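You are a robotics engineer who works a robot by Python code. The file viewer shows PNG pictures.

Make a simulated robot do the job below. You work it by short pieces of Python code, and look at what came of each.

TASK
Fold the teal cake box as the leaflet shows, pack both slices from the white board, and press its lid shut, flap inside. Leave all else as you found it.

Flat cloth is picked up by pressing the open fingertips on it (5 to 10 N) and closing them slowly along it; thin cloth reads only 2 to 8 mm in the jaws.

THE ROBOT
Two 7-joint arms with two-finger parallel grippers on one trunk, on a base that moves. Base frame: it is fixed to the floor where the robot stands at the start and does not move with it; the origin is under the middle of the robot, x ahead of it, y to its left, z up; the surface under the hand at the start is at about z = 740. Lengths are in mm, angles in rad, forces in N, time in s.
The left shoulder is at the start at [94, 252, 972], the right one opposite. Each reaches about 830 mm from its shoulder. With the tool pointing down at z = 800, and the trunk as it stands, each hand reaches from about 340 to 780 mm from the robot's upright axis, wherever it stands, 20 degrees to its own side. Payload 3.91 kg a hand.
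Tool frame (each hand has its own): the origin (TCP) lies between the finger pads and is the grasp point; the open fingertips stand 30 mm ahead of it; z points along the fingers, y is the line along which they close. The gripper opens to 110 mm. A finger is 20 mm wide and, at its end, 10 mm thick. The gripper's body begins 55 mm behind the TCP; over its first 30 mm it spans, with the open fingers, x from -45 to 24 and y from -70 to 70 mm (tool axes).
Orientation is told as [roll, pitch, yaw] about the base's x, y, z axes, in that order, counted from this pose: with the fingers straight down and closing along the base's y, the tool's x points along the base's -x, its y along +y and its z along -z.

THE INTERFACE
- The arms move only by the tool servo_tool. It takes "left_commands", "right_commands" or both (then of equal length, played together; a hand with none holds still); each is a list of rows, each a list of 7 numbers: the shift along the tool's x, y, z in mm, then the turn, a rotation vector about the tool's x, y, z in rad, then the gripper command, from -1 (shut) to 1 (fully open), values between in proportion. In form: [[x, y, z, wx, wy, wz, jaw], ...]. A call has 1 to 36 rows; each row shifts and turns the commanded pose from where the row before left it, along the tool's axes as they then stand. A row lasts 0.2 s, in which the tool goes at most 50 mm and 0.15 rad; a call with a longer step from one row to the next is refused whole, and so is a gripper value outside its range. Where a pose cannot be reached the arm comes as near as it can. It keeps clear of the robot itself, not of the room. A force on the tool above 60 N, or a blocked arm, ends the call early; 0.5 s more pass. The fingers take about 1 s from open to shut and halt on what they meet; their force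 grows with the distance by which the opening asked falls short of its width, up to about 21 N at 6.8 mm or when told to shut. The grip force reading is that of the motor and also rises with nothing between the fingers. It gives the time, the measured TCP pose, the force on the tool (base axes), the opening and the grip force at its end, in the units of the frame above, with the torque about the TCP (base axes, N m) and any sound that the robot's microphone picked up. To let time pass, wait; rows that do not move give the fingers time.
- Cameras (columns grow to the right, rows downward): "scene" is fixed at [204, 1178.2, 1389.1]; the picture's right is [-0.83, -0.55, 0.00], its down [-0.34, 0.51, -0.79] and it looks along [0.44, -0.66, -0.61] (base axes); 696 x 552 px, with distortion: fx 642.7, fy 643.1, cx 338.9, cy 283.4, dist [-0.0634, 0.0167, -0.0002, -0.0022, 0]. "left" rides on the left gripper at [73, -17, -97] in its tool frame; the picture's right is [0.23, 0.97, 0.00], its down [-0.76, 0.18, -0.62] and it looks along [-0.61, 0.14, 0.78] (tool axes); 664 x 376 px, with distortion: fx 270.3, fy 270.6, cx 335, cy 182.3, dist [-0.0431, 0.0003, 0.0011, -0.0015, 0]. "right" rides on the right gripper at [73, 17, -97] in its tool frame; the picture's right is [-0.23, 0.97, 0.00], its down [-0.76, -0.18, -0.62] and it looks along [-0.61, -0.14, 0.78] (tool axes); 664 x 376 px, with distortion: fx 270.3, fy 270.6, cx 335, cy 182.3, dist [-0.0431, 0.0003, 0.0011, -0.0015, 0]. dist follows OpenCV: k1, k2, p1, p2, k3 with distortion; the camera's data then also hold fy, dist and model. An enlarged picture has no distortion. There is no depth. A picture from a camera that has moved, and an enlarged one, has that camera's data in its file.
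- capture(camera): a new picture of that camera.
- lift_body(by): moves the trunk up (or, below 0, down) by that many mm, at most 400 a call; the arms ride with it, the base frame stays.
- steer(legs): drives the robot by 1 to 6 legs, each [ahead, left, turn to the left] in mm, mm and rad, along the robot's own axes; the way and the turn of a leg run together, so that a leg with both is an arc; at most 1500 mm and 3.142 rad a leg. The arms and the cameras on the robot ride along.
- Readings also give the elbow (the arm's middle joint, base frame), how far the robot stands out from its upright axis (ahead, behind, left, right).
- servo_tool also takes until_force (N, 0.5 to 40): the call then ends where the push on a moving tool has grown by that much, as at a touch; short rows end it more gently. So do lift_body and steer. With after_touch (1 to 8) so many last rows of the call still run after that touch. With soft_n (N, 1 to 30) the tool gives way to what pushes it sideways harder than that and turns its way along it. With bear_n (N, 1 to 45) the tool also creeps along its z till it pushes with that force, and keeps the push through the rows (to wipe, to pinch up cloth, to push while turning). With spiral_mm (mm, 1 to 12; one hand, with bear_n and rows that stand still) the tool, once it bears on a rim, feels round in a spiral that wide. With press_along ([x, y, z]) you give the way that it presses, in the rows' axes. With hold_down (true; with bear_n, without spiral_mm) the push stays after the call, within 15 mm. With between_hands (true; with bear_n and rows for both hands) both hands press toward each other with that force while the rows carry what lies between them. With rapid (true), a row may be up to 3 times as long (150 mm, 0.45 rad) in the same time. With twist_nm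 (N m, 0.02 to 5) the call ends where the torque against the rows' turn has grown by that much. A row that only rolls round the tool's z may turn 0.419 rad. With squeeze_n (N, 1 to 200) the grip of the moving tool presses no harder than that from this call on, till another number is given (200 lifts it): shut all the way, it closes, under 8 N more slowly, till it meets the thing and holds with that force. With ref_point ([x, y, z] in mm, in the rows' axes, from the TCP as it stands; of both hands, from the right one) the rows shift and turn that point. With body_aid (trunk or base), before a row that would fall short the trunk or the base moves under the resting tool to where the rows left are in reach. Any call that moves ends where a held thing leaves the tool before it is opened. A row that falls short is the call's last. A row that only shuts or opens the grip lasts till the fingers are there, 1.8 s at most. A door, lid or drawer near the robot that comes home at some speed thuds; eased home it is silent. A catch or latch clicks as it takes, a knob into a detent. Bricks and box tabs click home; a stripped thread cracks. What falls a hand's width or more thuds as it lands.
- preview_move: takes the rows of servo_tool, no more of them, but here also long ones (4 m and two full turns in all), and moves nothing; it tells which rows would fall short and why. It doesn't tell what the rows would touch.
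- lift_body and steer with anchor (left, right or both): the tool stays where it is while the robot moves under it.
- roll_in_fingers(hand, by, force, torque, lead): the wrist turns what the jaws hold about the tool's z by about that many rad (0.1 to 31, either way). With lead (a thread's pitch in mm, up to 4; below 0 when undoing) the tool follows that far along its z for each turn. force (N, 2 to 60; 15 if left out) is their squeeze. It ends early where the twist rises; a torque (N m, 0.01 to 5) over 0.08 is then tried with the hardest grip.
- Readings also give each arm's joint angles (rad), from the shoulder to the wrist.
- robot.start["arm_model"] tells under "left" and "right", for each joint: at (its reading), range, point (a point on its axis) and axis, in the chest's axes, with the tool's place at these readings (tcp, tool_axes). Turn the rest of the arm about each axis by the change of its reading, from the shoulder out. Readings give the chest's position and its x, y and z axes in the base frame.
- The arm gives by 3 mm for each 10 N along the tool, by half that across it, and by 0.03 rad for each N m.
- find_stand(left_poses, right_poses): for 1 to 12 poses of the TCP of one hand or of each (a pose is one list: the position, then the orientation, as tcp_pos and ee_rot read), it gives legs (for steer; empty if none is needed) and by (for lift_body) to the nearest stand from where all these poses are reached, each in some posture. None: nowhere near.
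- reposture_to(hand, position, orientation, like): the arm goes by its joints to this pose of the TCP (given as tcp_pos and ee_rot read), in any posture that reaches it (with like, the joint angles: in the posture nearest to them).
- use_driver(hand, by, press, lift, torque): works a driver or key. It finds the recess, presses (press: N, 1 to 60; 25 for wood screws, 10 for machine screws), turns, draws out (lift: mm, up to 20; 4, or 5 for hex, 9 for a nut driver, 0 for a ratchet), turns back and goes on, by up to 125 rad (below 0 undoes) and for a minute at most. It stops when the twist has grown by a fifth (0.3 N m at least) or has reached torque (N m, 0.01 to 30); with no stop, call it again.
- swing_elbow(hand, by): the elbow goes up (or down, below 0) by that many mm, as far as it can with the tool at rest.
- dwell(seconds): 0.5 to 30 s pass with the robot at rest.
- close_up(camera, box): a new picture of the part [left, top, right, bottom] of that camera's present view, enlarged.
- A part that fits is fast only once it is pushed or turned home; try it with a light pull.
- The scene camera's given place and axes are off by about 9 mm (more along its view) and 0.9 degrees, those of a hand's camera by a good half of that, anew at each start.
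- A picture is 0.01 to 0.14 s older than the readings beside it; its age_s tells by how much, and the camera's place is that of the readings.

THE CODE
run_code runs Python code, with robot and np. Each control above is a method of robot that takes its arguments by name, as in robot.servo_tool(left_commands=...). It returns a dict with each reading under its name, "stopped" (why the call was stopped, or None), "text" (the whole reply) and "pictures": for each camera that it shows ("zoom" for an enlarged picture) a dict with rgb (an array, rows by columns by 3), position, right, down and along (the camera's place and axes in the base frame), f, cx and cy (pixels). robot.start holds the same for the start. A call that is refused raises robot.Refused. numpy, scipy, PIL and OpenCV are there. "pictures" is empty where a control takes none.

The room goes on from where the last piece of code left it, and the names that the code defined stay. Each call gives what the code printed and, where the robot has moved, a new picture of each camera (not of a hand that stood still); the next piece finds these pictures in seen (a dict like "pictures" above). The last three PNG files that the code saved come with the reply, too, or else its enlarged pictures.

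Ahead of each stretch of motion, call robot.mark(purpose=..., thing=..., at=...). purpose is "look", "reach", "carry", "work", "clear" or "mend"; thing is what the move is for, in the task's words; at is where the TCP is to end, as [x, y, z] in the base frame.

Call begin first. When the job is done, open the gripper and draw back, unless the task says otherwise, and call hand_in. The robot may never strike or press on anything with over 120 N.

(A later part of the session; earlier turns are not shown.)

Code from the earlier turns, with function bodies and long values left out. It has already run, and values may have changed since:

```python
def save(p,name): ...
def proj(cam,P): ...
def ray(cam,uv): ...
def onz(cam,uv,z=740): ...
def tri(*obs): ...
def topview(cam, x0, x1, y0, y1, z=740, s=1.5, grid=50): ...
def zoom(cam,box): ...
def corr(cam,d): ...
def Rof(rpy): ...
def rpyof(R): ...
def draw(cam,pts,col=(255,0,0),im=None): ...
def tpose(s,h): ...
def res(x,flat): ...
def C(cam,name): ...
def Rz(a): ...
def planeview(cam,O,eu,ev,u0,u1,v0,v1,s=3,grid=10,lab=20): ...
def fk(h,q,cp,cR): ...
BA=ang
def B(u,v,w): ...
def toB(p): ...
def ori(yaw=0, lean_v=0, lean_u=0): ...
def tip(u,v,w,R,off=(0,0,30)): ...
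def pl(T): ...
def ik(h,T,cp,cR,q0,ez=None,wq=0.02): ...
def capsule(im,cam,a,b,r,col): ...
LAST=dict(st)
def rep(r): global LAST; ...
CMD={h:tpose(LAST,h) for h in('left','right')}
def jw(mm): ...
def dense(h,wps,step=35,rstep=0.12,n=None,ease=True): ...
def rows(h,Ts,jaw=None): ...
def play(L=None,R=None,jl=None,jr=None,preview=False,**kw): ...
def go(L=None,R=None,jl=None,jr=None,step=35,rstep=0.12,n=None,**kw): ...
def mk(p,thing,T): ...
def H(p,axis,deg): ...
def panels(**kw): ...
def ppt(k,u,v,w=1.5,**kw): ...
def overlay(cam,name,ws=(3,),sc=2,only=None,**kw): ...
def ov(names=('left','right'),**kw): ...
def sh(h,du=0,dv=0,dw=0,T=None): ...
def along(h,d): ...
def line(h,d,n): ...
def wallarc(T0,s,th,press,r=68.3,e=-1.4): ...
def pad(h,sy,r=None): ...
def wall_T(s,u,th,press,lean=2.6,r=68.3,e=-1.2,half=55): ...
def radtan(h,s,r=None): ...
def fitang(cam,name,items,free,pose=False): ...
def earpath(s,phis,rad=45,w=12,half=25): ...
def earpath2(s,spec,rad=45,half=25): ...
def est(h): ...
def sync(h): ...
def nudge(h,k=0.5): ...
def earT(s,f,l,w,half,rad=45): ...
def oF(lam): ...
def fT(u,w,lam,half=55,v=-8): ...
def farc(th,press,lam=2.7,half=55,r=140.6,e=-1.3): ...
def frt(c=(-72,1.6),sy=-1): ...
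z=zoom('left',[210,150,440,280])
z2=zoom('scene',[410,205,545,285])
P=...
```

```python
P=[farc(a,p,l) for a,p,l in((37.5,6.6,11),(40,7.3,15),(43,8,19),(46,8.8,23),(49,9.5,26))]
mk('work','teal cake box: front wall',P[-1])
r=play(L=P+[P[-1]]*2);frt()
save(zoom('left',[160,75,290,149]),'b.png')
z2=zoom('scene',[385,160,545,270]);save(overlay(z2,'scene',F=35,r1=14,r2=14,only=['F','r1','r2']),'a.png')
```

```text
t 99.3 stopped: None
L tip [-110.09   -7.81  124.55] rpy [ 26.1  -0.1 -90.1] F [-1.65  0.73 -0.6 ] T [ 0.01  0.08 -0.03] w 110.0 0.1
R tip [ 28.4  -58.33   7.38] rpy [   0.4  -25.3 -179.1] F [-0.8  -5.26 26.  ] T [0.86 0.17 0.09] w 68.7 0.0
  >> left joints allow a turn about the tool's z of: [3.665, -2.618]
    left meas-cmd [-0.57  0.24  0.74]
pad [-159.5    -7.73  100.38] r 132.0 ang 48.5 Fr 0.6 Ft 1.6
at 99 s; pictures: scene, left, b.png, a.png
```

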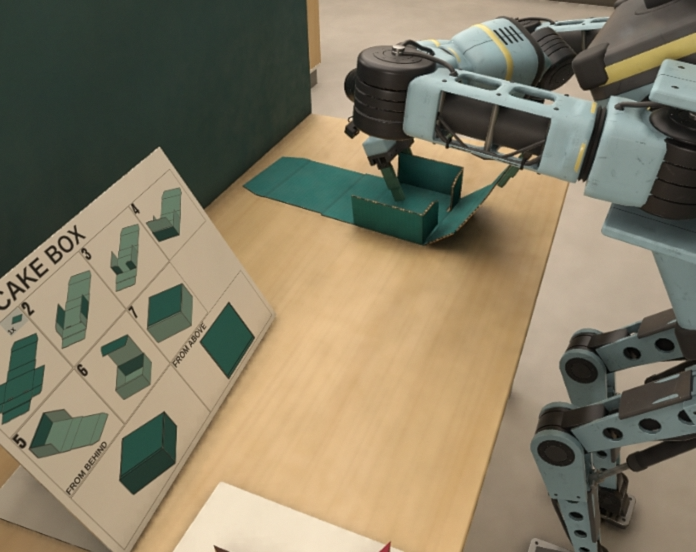

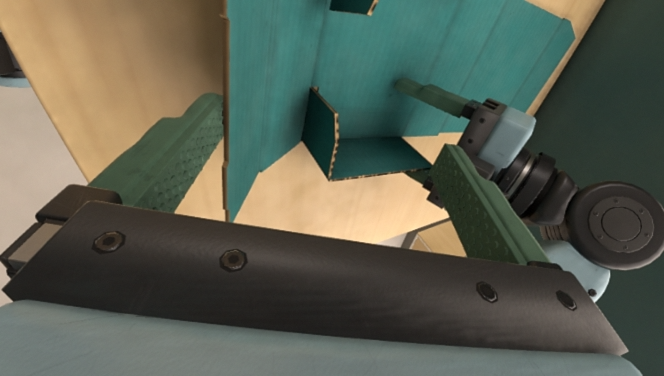

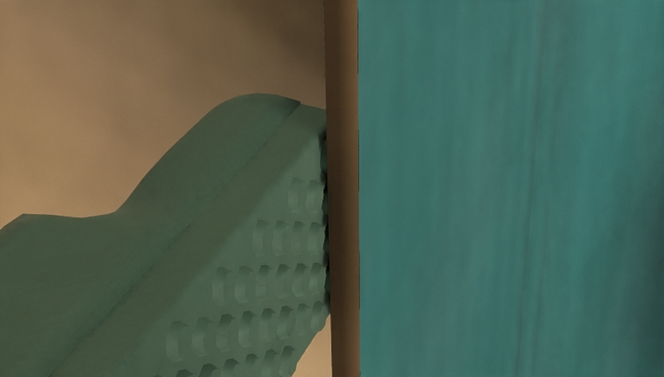

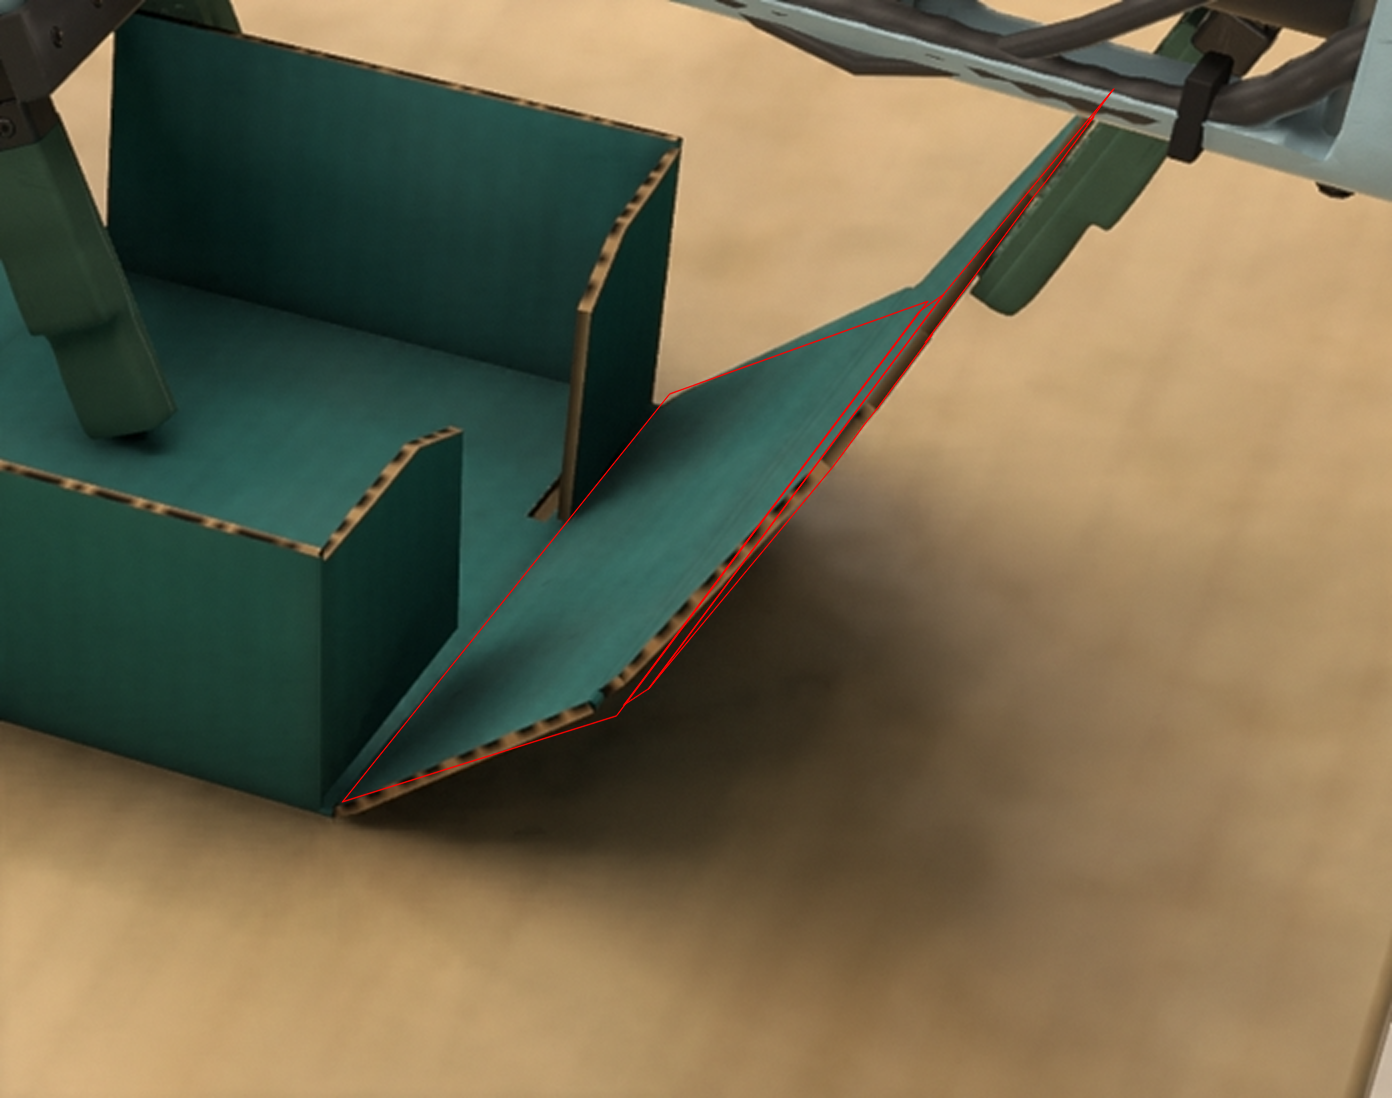

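```python
def inner_pt(F,g,rho,w=-0.1,k=0.52):
    p=ppt('r2',-147.3-rho,0,w,F=F,r1=g*k,r2=g*(1-k));return p[0],p[2]
sp=[(43,20,54,55),(48,19,49,55),(54,17,44,52),(60,16,40,47),(66,15,37,42),(72,14,35,37),(78,14,33,32),(83,14,32,28),(87,14,32,25),(89,14,32,25)]
P=[fT(*inner_pt(F,g,rho),26,hf) for F,g,rho,hf in sp]
play(L=P,jl=[jw(2*a[3]) for a in sp],preview=True)
mk('work','teal cake box: front wall',P[-1])
r=play(L=P,jl=[jw(2*a[3]) for a in sp]);frt()
z2=zoom('scene',[335,125,495,250]);save(overlay(z2,'scene',F=89,r1=7,r2=7,only=['F','r1','r2']),'a.png')
save(zoom('left',[220,0,480,260]),'b.png')
```

```text
10 every row is in reach
t 101.6 stopped: None
L tip [-43.11  -7.51 119.44] rpy [ 26.    0.1 -90.3] F [-1.59  0.22  0.8 ] T [ 0.03  0.05 -0.02] w 50.7 0.6
R tip [ 28.52 -58.13   7.38] rpy [   0.4  -25.3 -179.1] F [-1.42 -5.51 25.7 ] T [0.79 0.16 0.05] w 68.7 0.1
  >> left joints allow a turn about the tool's z of: [3.316, -2.967]
    left meas-cmd [1.16 0.53 0.19]
pad [-65.89  -7.39 108.32] r 106.9 ang 93.3 Fr 0.7 Ft 1.6
at 102 s; pictures: scene, left, a.png, b.png
```

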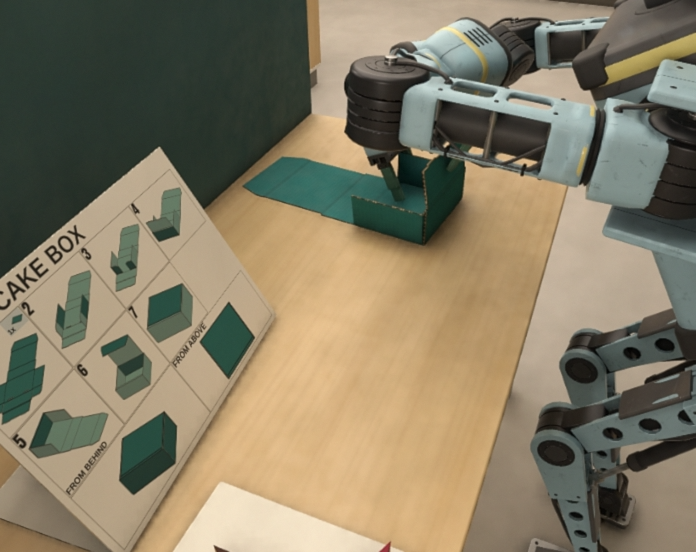

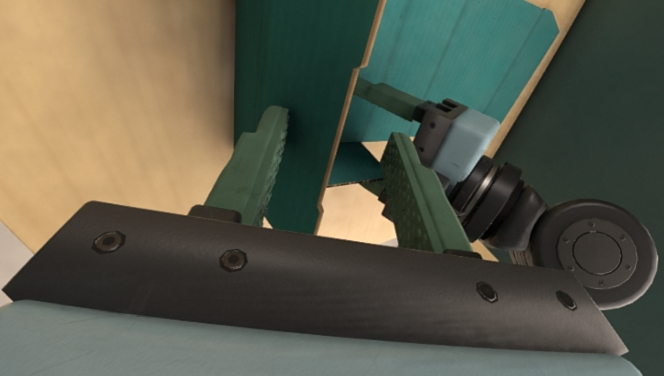

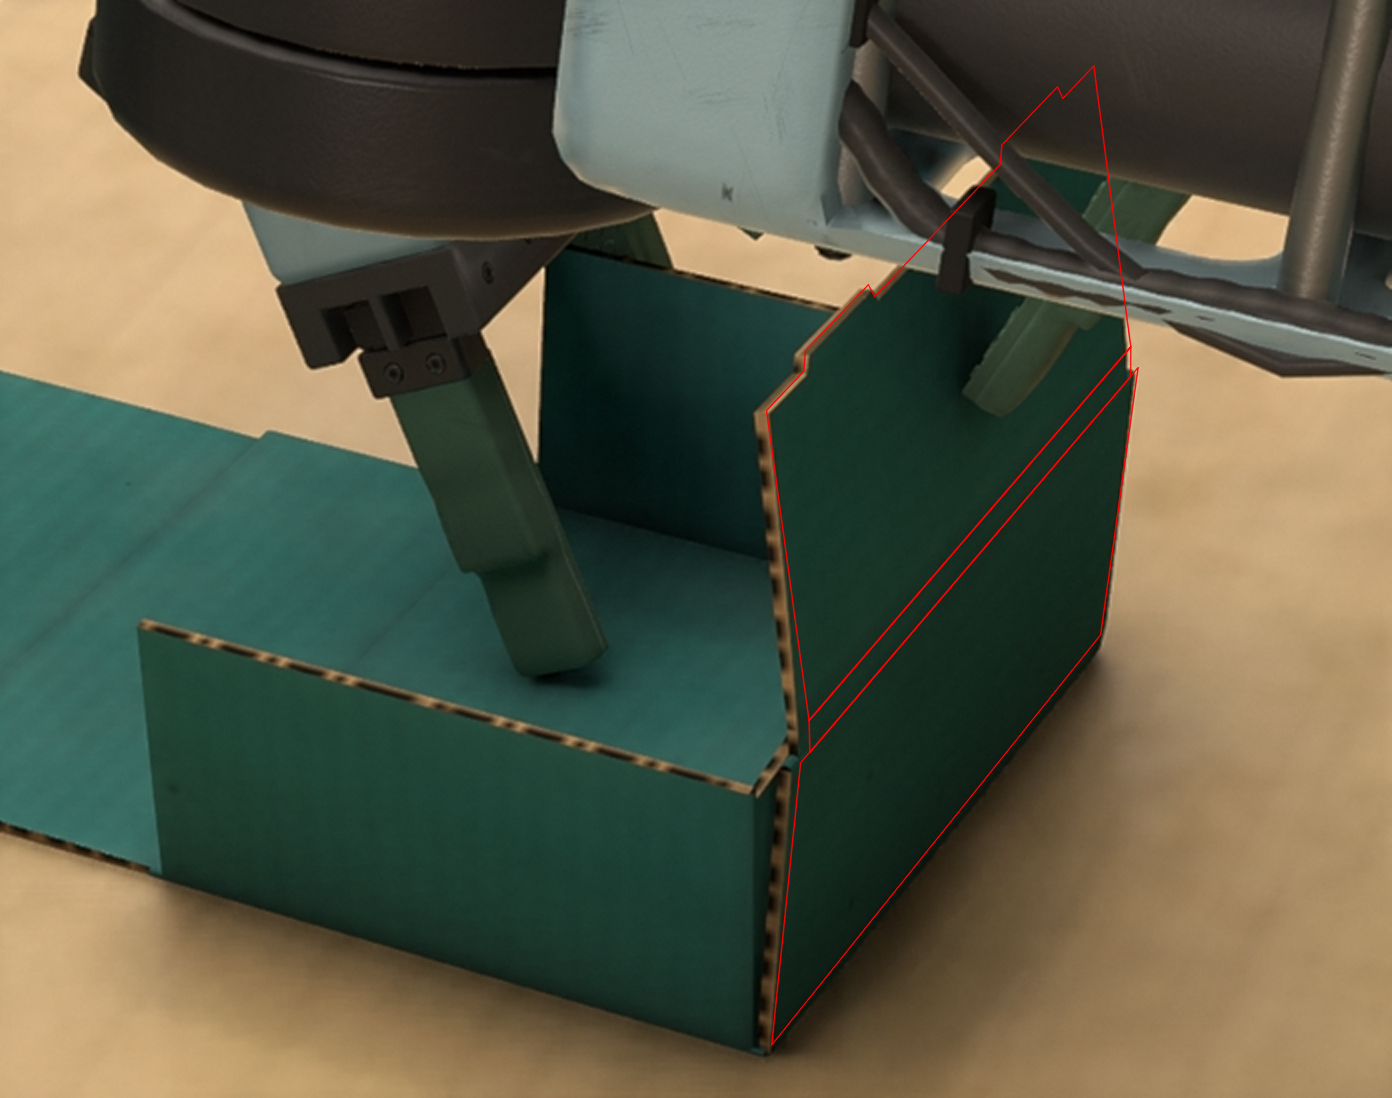

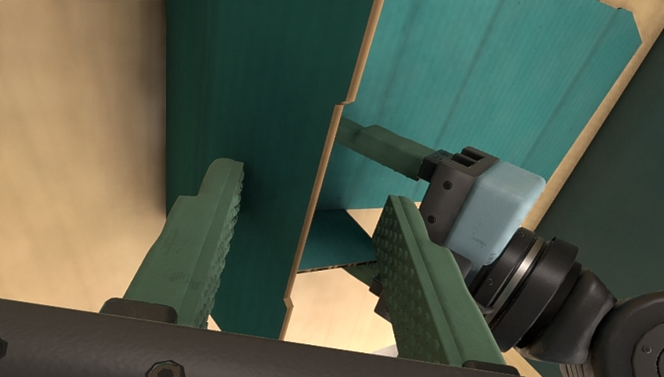

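```python
P=[fT(*inner_pt(90.5,g,32),l,25) for g,l in((18,26),(26,25),(34,24),(42,23),(50,22))]
mk('work','teal cake box: inner wall',P[-1])
r=play(L=P,until_force=10);frt((-70,72))
def sv(box=(375,135,485,250),f='a.png',only=('F','r1','r2'),ws=(1.5,),**kw):
    z=zoom('scene',box);save(overlay(z,'scene',ws=ws,only=only,**kw),f);return z
z2=sv(F=90,r1=26,r2=24)
save(zoom('left',[220,0,480,260]),'b.png')
```

```text
t 103.1 stopped: None
L tip [-22.92  -8.04 107.32] rpy [ 22.2   0.  -90.1] F [-2.23  1.07  4.2 ] T [ 0.03  0.12 -0.02] w 50.7 0.1
R tip [ 28.52 -58.19   7.38] rpy [   0.5  -25.3 -179.1] F [-1.12 -5.53 25.3 ] T [0.85 0.21 0.1 ] w 68.7 0.0
  >> left joints allow a turn about the tool's z of: [3.142, -3.142]
    left meas-cmd [-1.71 -0.02  0.3 ]
pad [-46.4   -8.01  97.75] r 34.9 ang 132.5 Fr 1.6 Ft 4.5
at 103 s; pictures: scene, left, a.png, b.png
```

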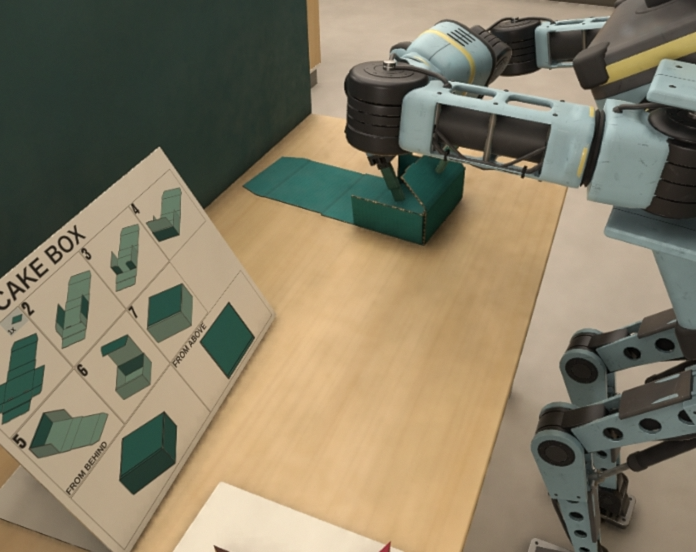

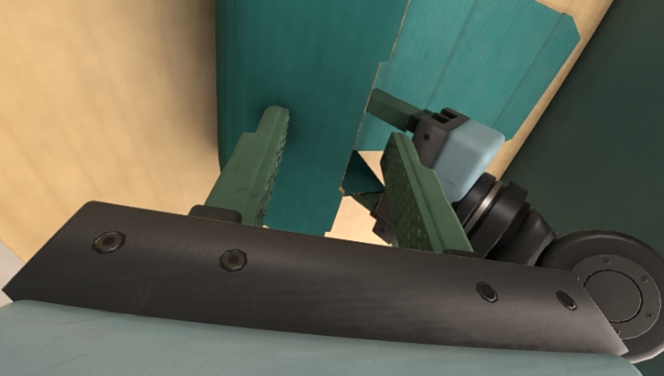

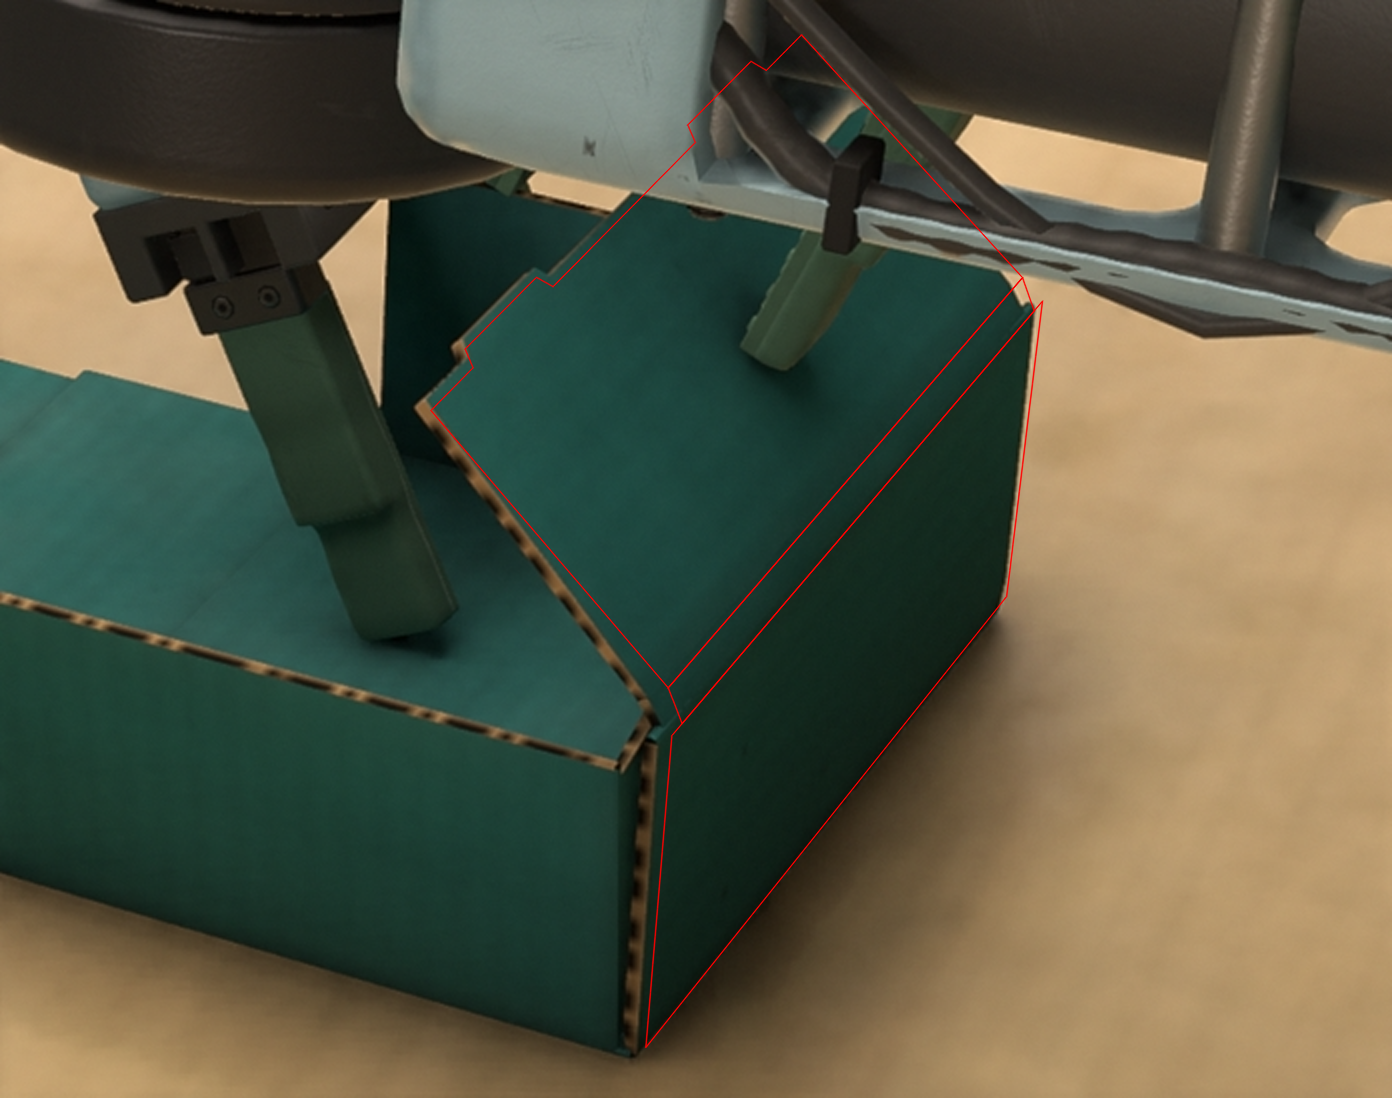

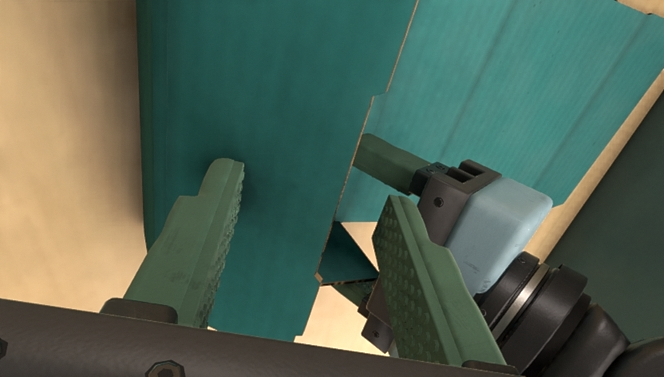

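```python
def ipt(g,rho,F=90.5,w=-0.1):
    r1=min(g-10,88);p=ppt('r2',-147.3-rho,0,w,F=F,r1=r1,r2=g-r1);return p[0],p[2]
def nearT(g,rho,lam,half):
    lift=max(0,7*np.sin(np.radians(g-(90-lam))))
    return fT(*ipt(g,rho,w=-0.1-lift),lam,half)
sp=[(58,32,21,25),(66,32,20,25),(74,32,19,25),(80,32,18,25),(83,32,16,19),(86,32,13,13),(88,32,10,7),(90,32,7,7)]
P=[nearT(*a) for a in sp]
mk('work','teal cake box: inner wall',P[-1])
r=play(L=P,jl=[jw(2*a[3]) for a in sp],until_force=10);frt((-72,69.6))
z2=sv(F=90,r1=80,r2=10)
save(overlay(zoom('left',[160,0,520,260]),'left',ws=(0,),F=90,r1=80,r2=10,only=('F','r1','r2')),'b.png')
```

```text
t 104.9 stopped: stopped in row 5 (left hand): the force on the tool changed by as much as was asked; the commanded pose now lies on the row's line, as far along as the tool got
L tip [-13.22 -10.58  90.71] rpy [ 17.    0.1 -90.4] F [-2.81 -0.09  2.7 ] T [ 0.03  0.16 -0.02] w 38.1 1.4
R tip [ 28.55 -58.3    7.32] rpy [   0.6  -25.  -179.2] F [-0.06 -4.81 25.  ] T [0.8  0.11 0.  ] w 68.7 0.1
  >> left joints allow a turn about the tool's z of: [3.142, -3.142] | stopped in row 5 (left hand): the force on the tool changed by as much as was asked; the commanded pose now lies on the row's line, as far along as the tool got
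    left meas-cmd [ 6.89 -2.55 15.89]
pad [-31.44 -10.45  85.14] r 43.4 ang 159.0 Fr -1.7 Ft 3.5
at 105 s; pictures: scene, left, a.png, b.png
```

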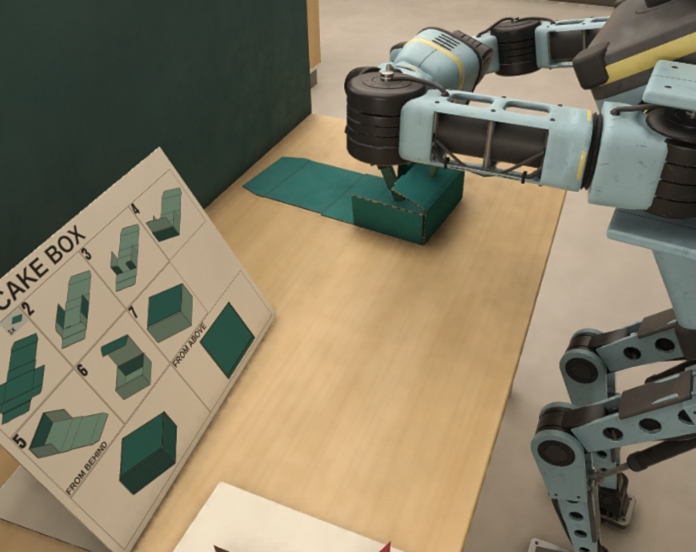

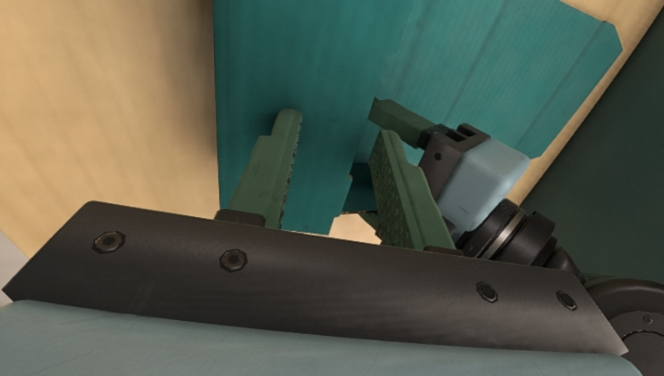

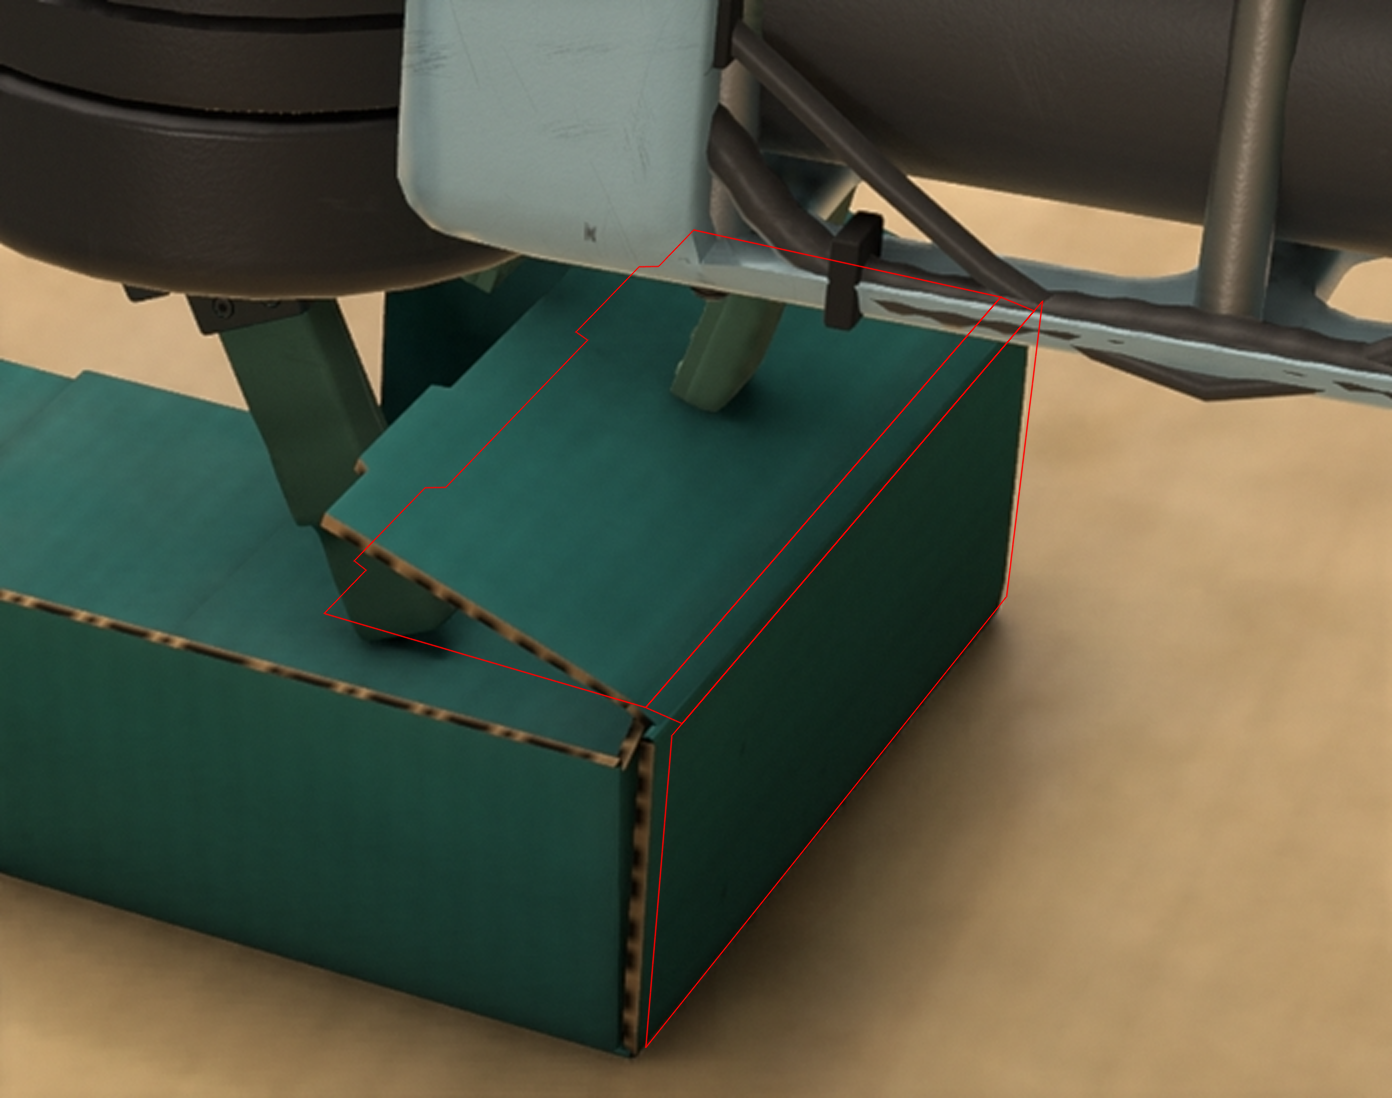

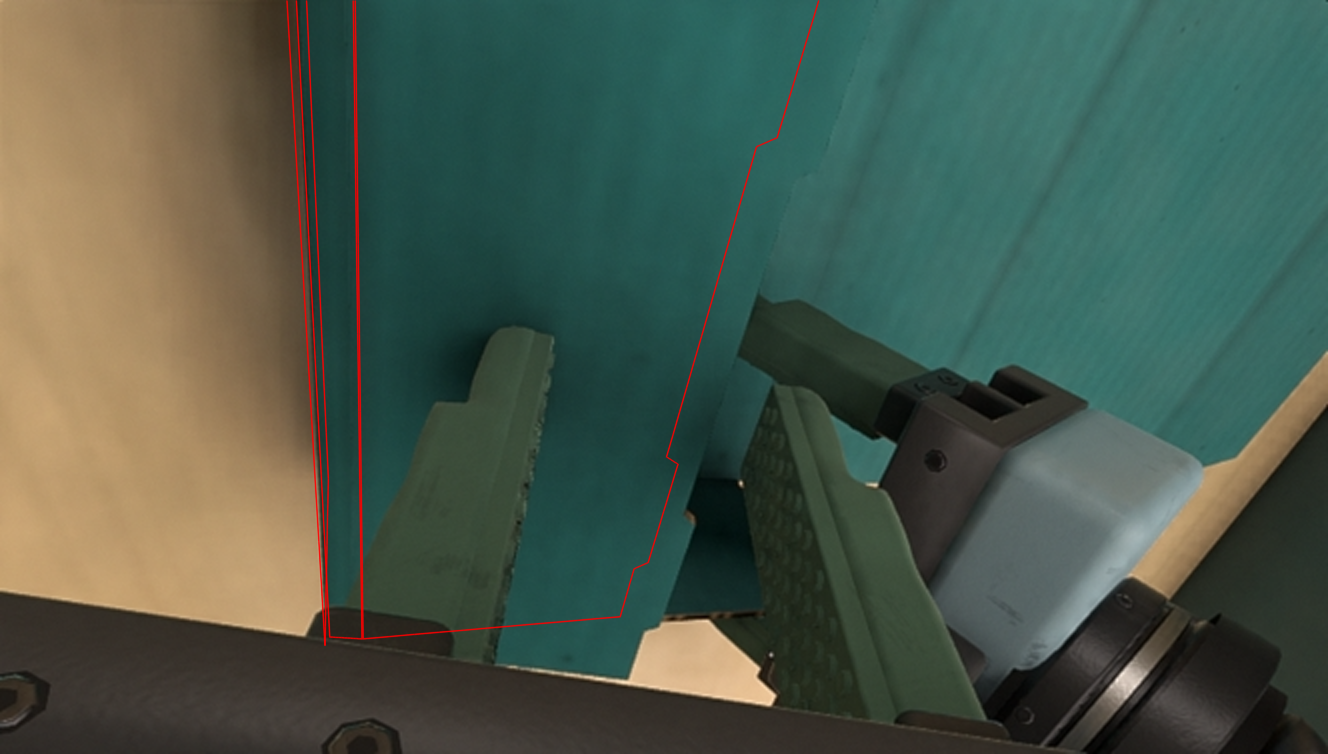

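```python
sp=[(78,36,17,19),(82,36,17,19),(84,35,16,16),(86,35,14,13),(87,35,12,10),(88,35,10,7.5),(89,35,8,6),(90,36,5,6)]
P=[nearT(*a) for a in sp]
mk('work','teal cake box: inner wall',P[-1])
r=play(L=P,jl=[jw(2*a[3]) for a in sp]);frt((-72,69.6))
z2=sv(F=90,r1=80,r2=10)
save(overlay(zoom('left',[160,0,520,260]),'left',ws=(0,),F=90,r1=80,r2=10,only=('F','r1','r2')),'b.png')
save(zoom('right',[200,150,460,270]),'c.png')
```

```text
t 106.9 stopped: None
L tip [-21.41  -8.72  76.91] rpy [  4.9  -0.4 -90.3] F [-0.94 -1.83  6.7 ] T [-0.07  0.13  0.01] w 12.1 0.5
R tip [ 28.51 -58.07   7.35] rpy [   0.5  -25.2 -179.2] F [-0.02 -4.21 26.6 ] T [ 0.82  0.1  -0.05] w 68.6 0.1
  >> left joints allow a turn about the tool's z of: [2.269, -3.142]
    left meas-cmd [ 0.87 -0.5   3.79]
pad [-27.44  -8.69  76.4 ] r 45.1 ang 171.3 Fr 0.1 Ft 6.8
at 107 s; pictures: scene, left, a.png, b.png, c.png
```

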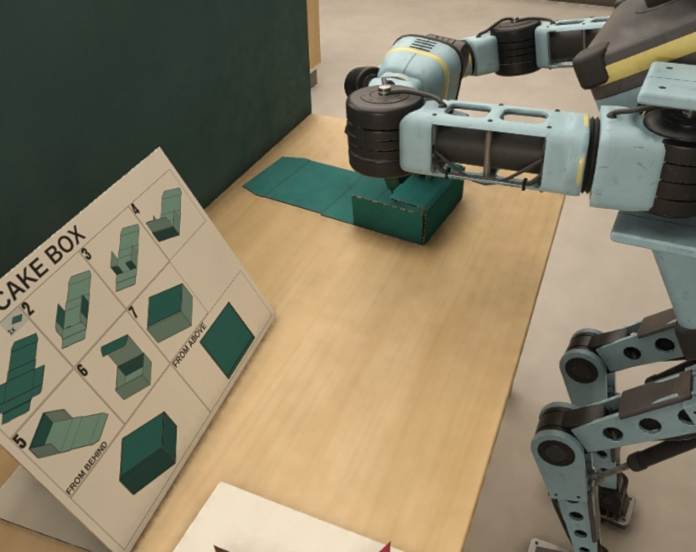

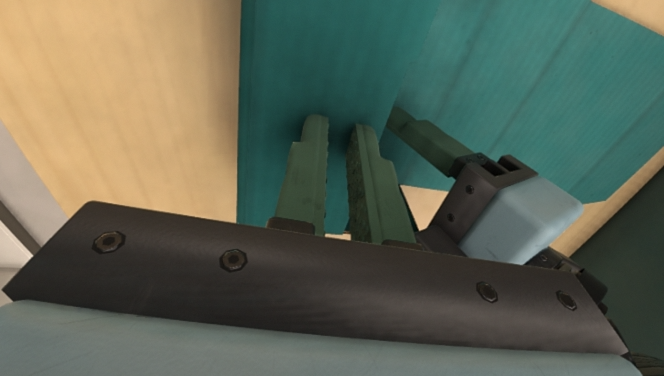

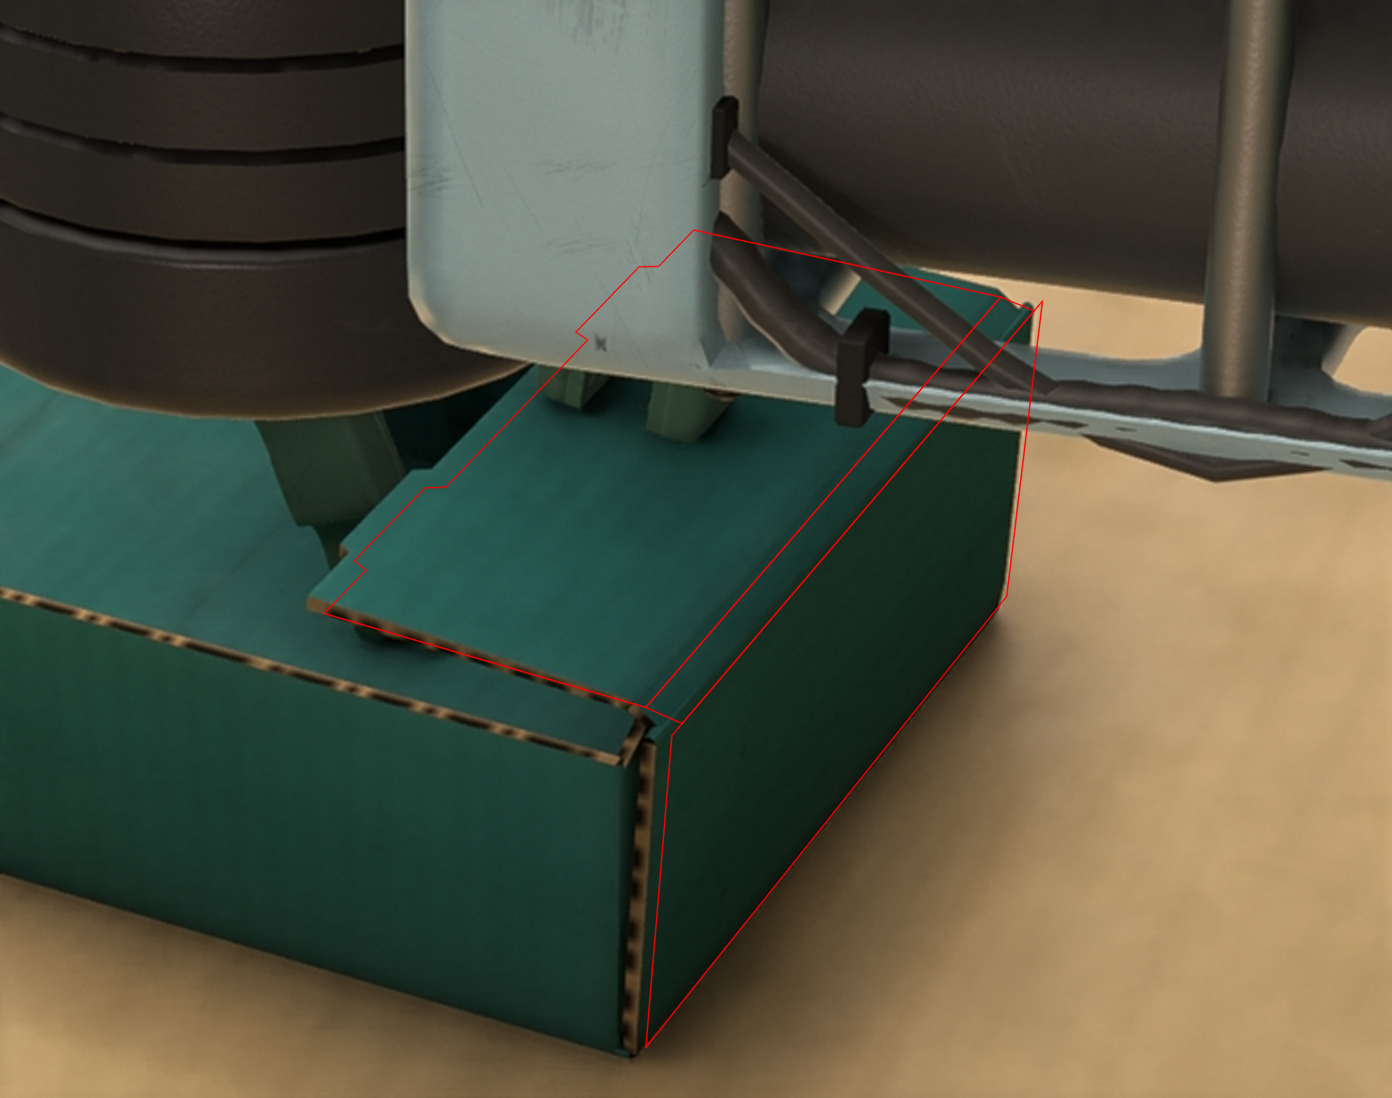

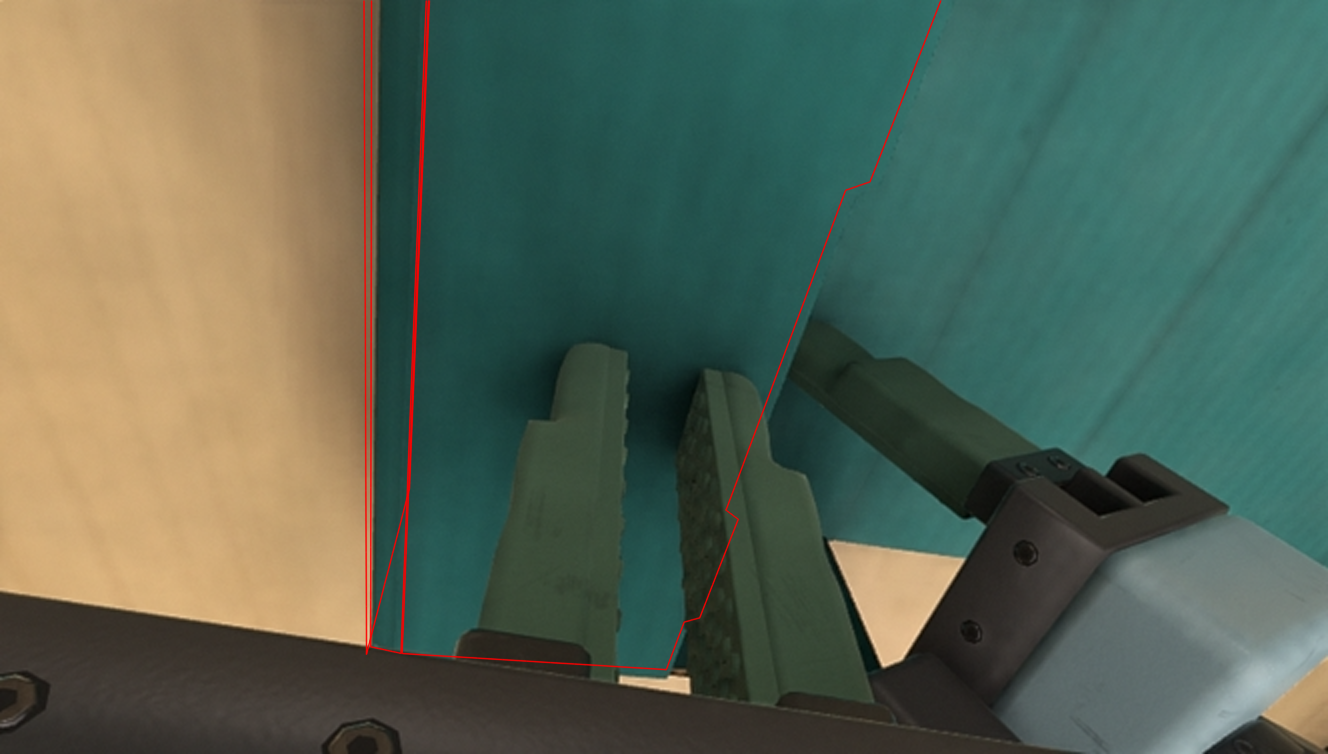

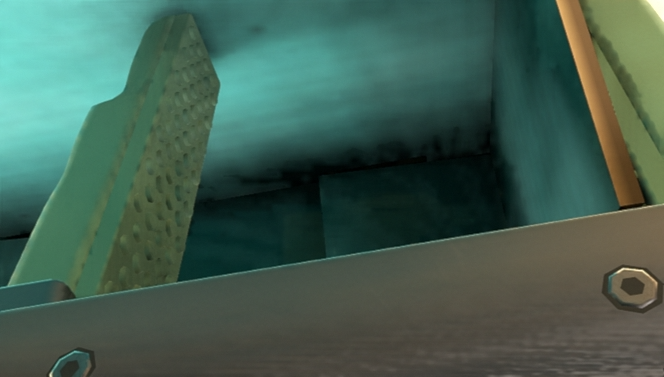

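```python
def gam(z,g=0.55):
    z=dict(z);z['rgb']=(255*(z['rgb']/255.)**g).astype(np.uint8);return z
z=gam(zoom('right',[150,170,410,280]));save(overlay(z,'right',F=90,eL=92,eR=90,only=('eL','eR','floor','slotL','slotR')),'a.png')
z=gam(zoom('scene',[405,190,445,222]),.7);save(z,'b.png');print(z['f'])
save(overlay(z,'scene',ws=(1.5,),F=91,r1=65,r2=22,eL=92,L=82,only=('eL','L','F','r1','r2')),'c.png')
```

```text
9576.3
at 107 s; pictures: a.png, b.png, c.png
```

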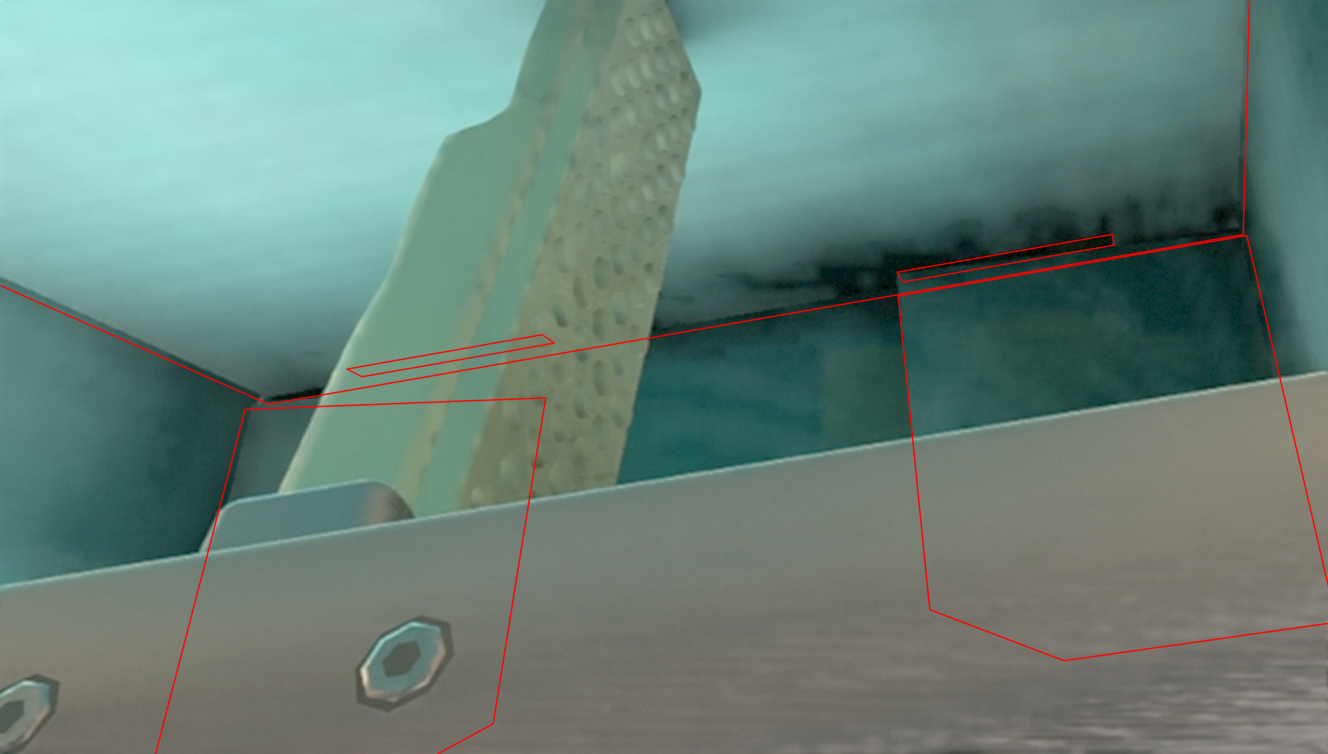

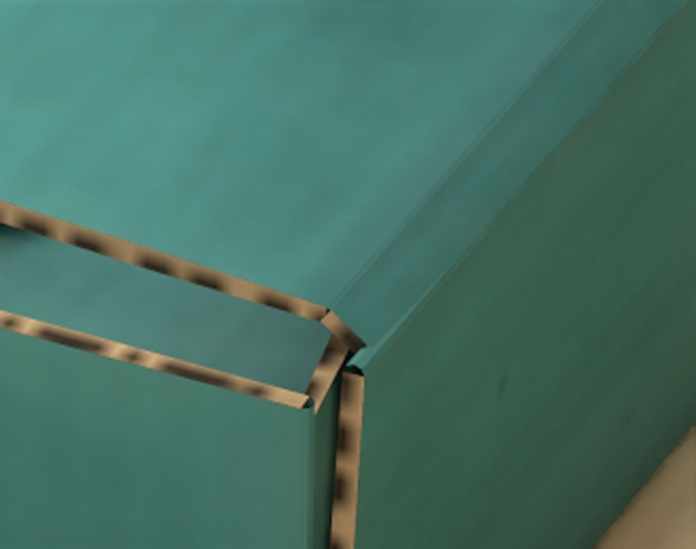

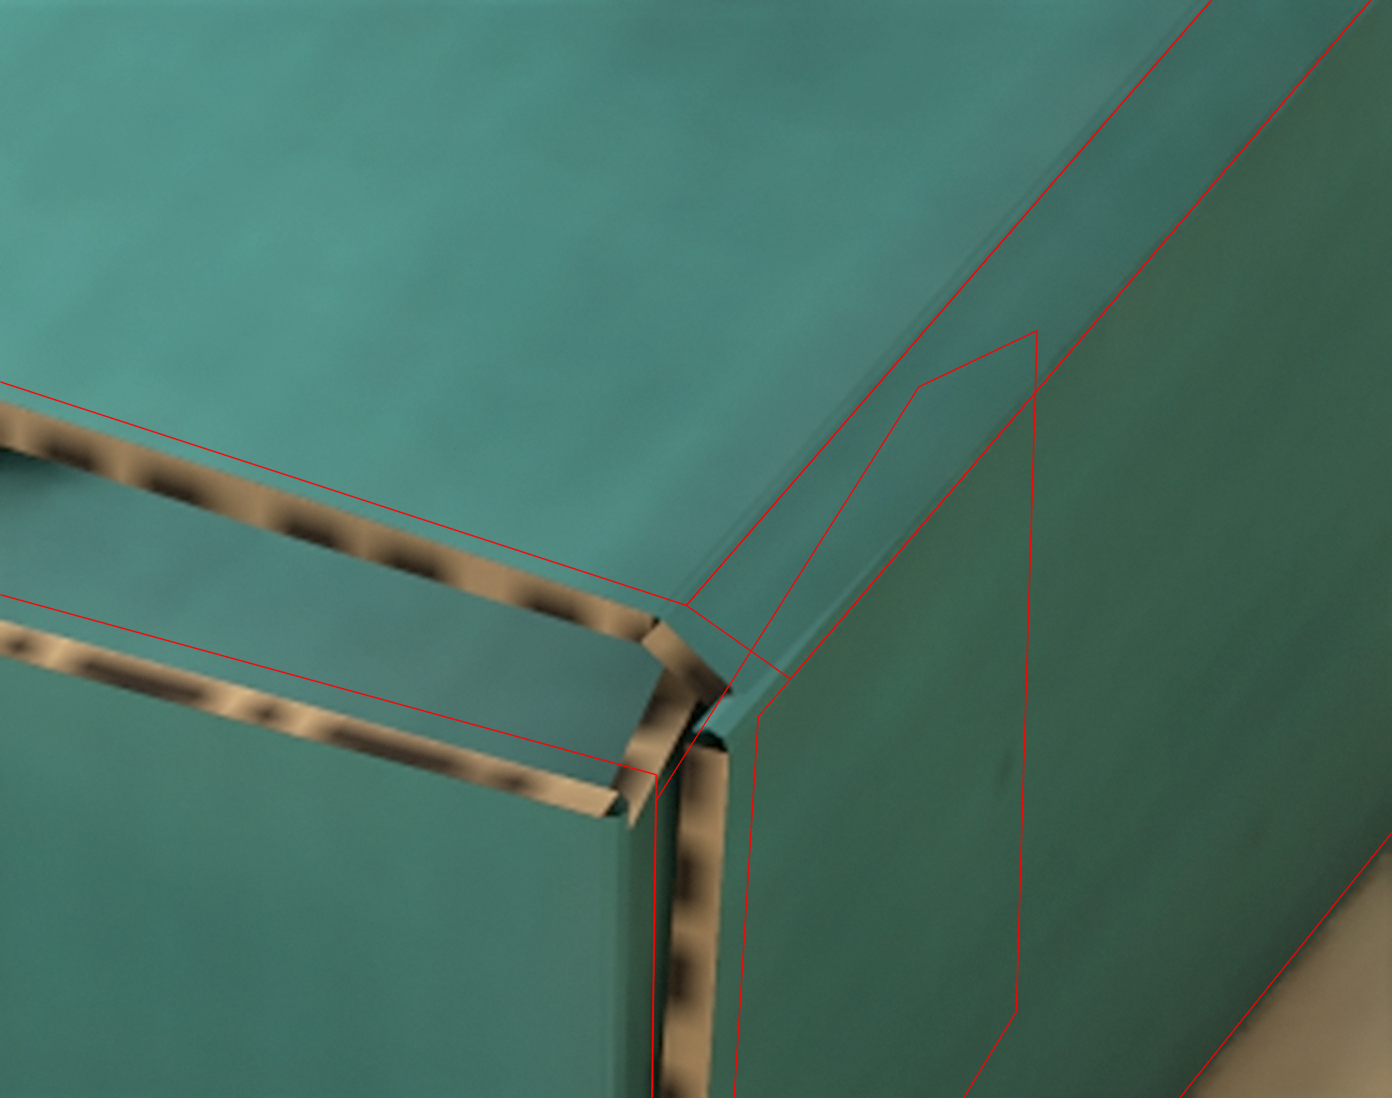

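```python
def farT(u,w,lam,half): return tip(u,-8,w,oF(lam),(0,half,30))
fp=toB(CMD['left'][0]+CMD['left'][1]@[0,6,30]);print(fp)
sp=[(fp[0],fp[2],1,6),(fp[0],fp[2],-3,6)]+[(fp[0],fp[2],-3,h) for h in(10,14,18,22,26,30)]+[(-16,69,-1.5,30),(-16,63.5,0,30),(-16.8,59,0,28.5),(-18,55,0,28.5),(-19.5,51,0,27),(-21.3,47.5,0,27)]
P=[farT(*a) for a in sp]
mk('work','teal cake box: inner wall',P[-1])
r=play(L=P,jl=[jw(2*a[3]) for a in sp]);frt((-64.8,73),1);print(pad('left',-1))
z2=sv(F=90,r1=60,r2=60,only=('F','r1','r2','L'))
save(overlay(zoom('left',[160,0,520,260]),'left',ws=(0,),F=90,r1=60,r2=60,only=('F','r1','r2')),'b.png')
```

```text
[-16.23  -8.    73.64]
t 109.9 stopped: None
L tip [-48.65  -6.3   67.71] rpy [ -1.1  -0.2 -90.2] F [ 1.32  5.52 46.8 ] T [ 0.16  1.14 -0.03] w 55.4 2.6
R tip [ 28.5  -58.08   7.36] rpy [   0.6  -24.8 -179.3] F [ 3.81 -5.3  27.2 ] T [ 0.86  0.01 -0.03] w 68.6 0.1
  >> left joints allow a turn about the tool's z of: [2.967, -3.142]
    left meas-cmd [ 0.25  1.81 20.2 ]
pad [-20.95  -6.39  67.15] r 44.2 ang -172.4 Fr -4.9 Ft 46.6
[-76.34  -6.21  68.26]
at 110 s; pictures: scene, left, a.png, b.png
```

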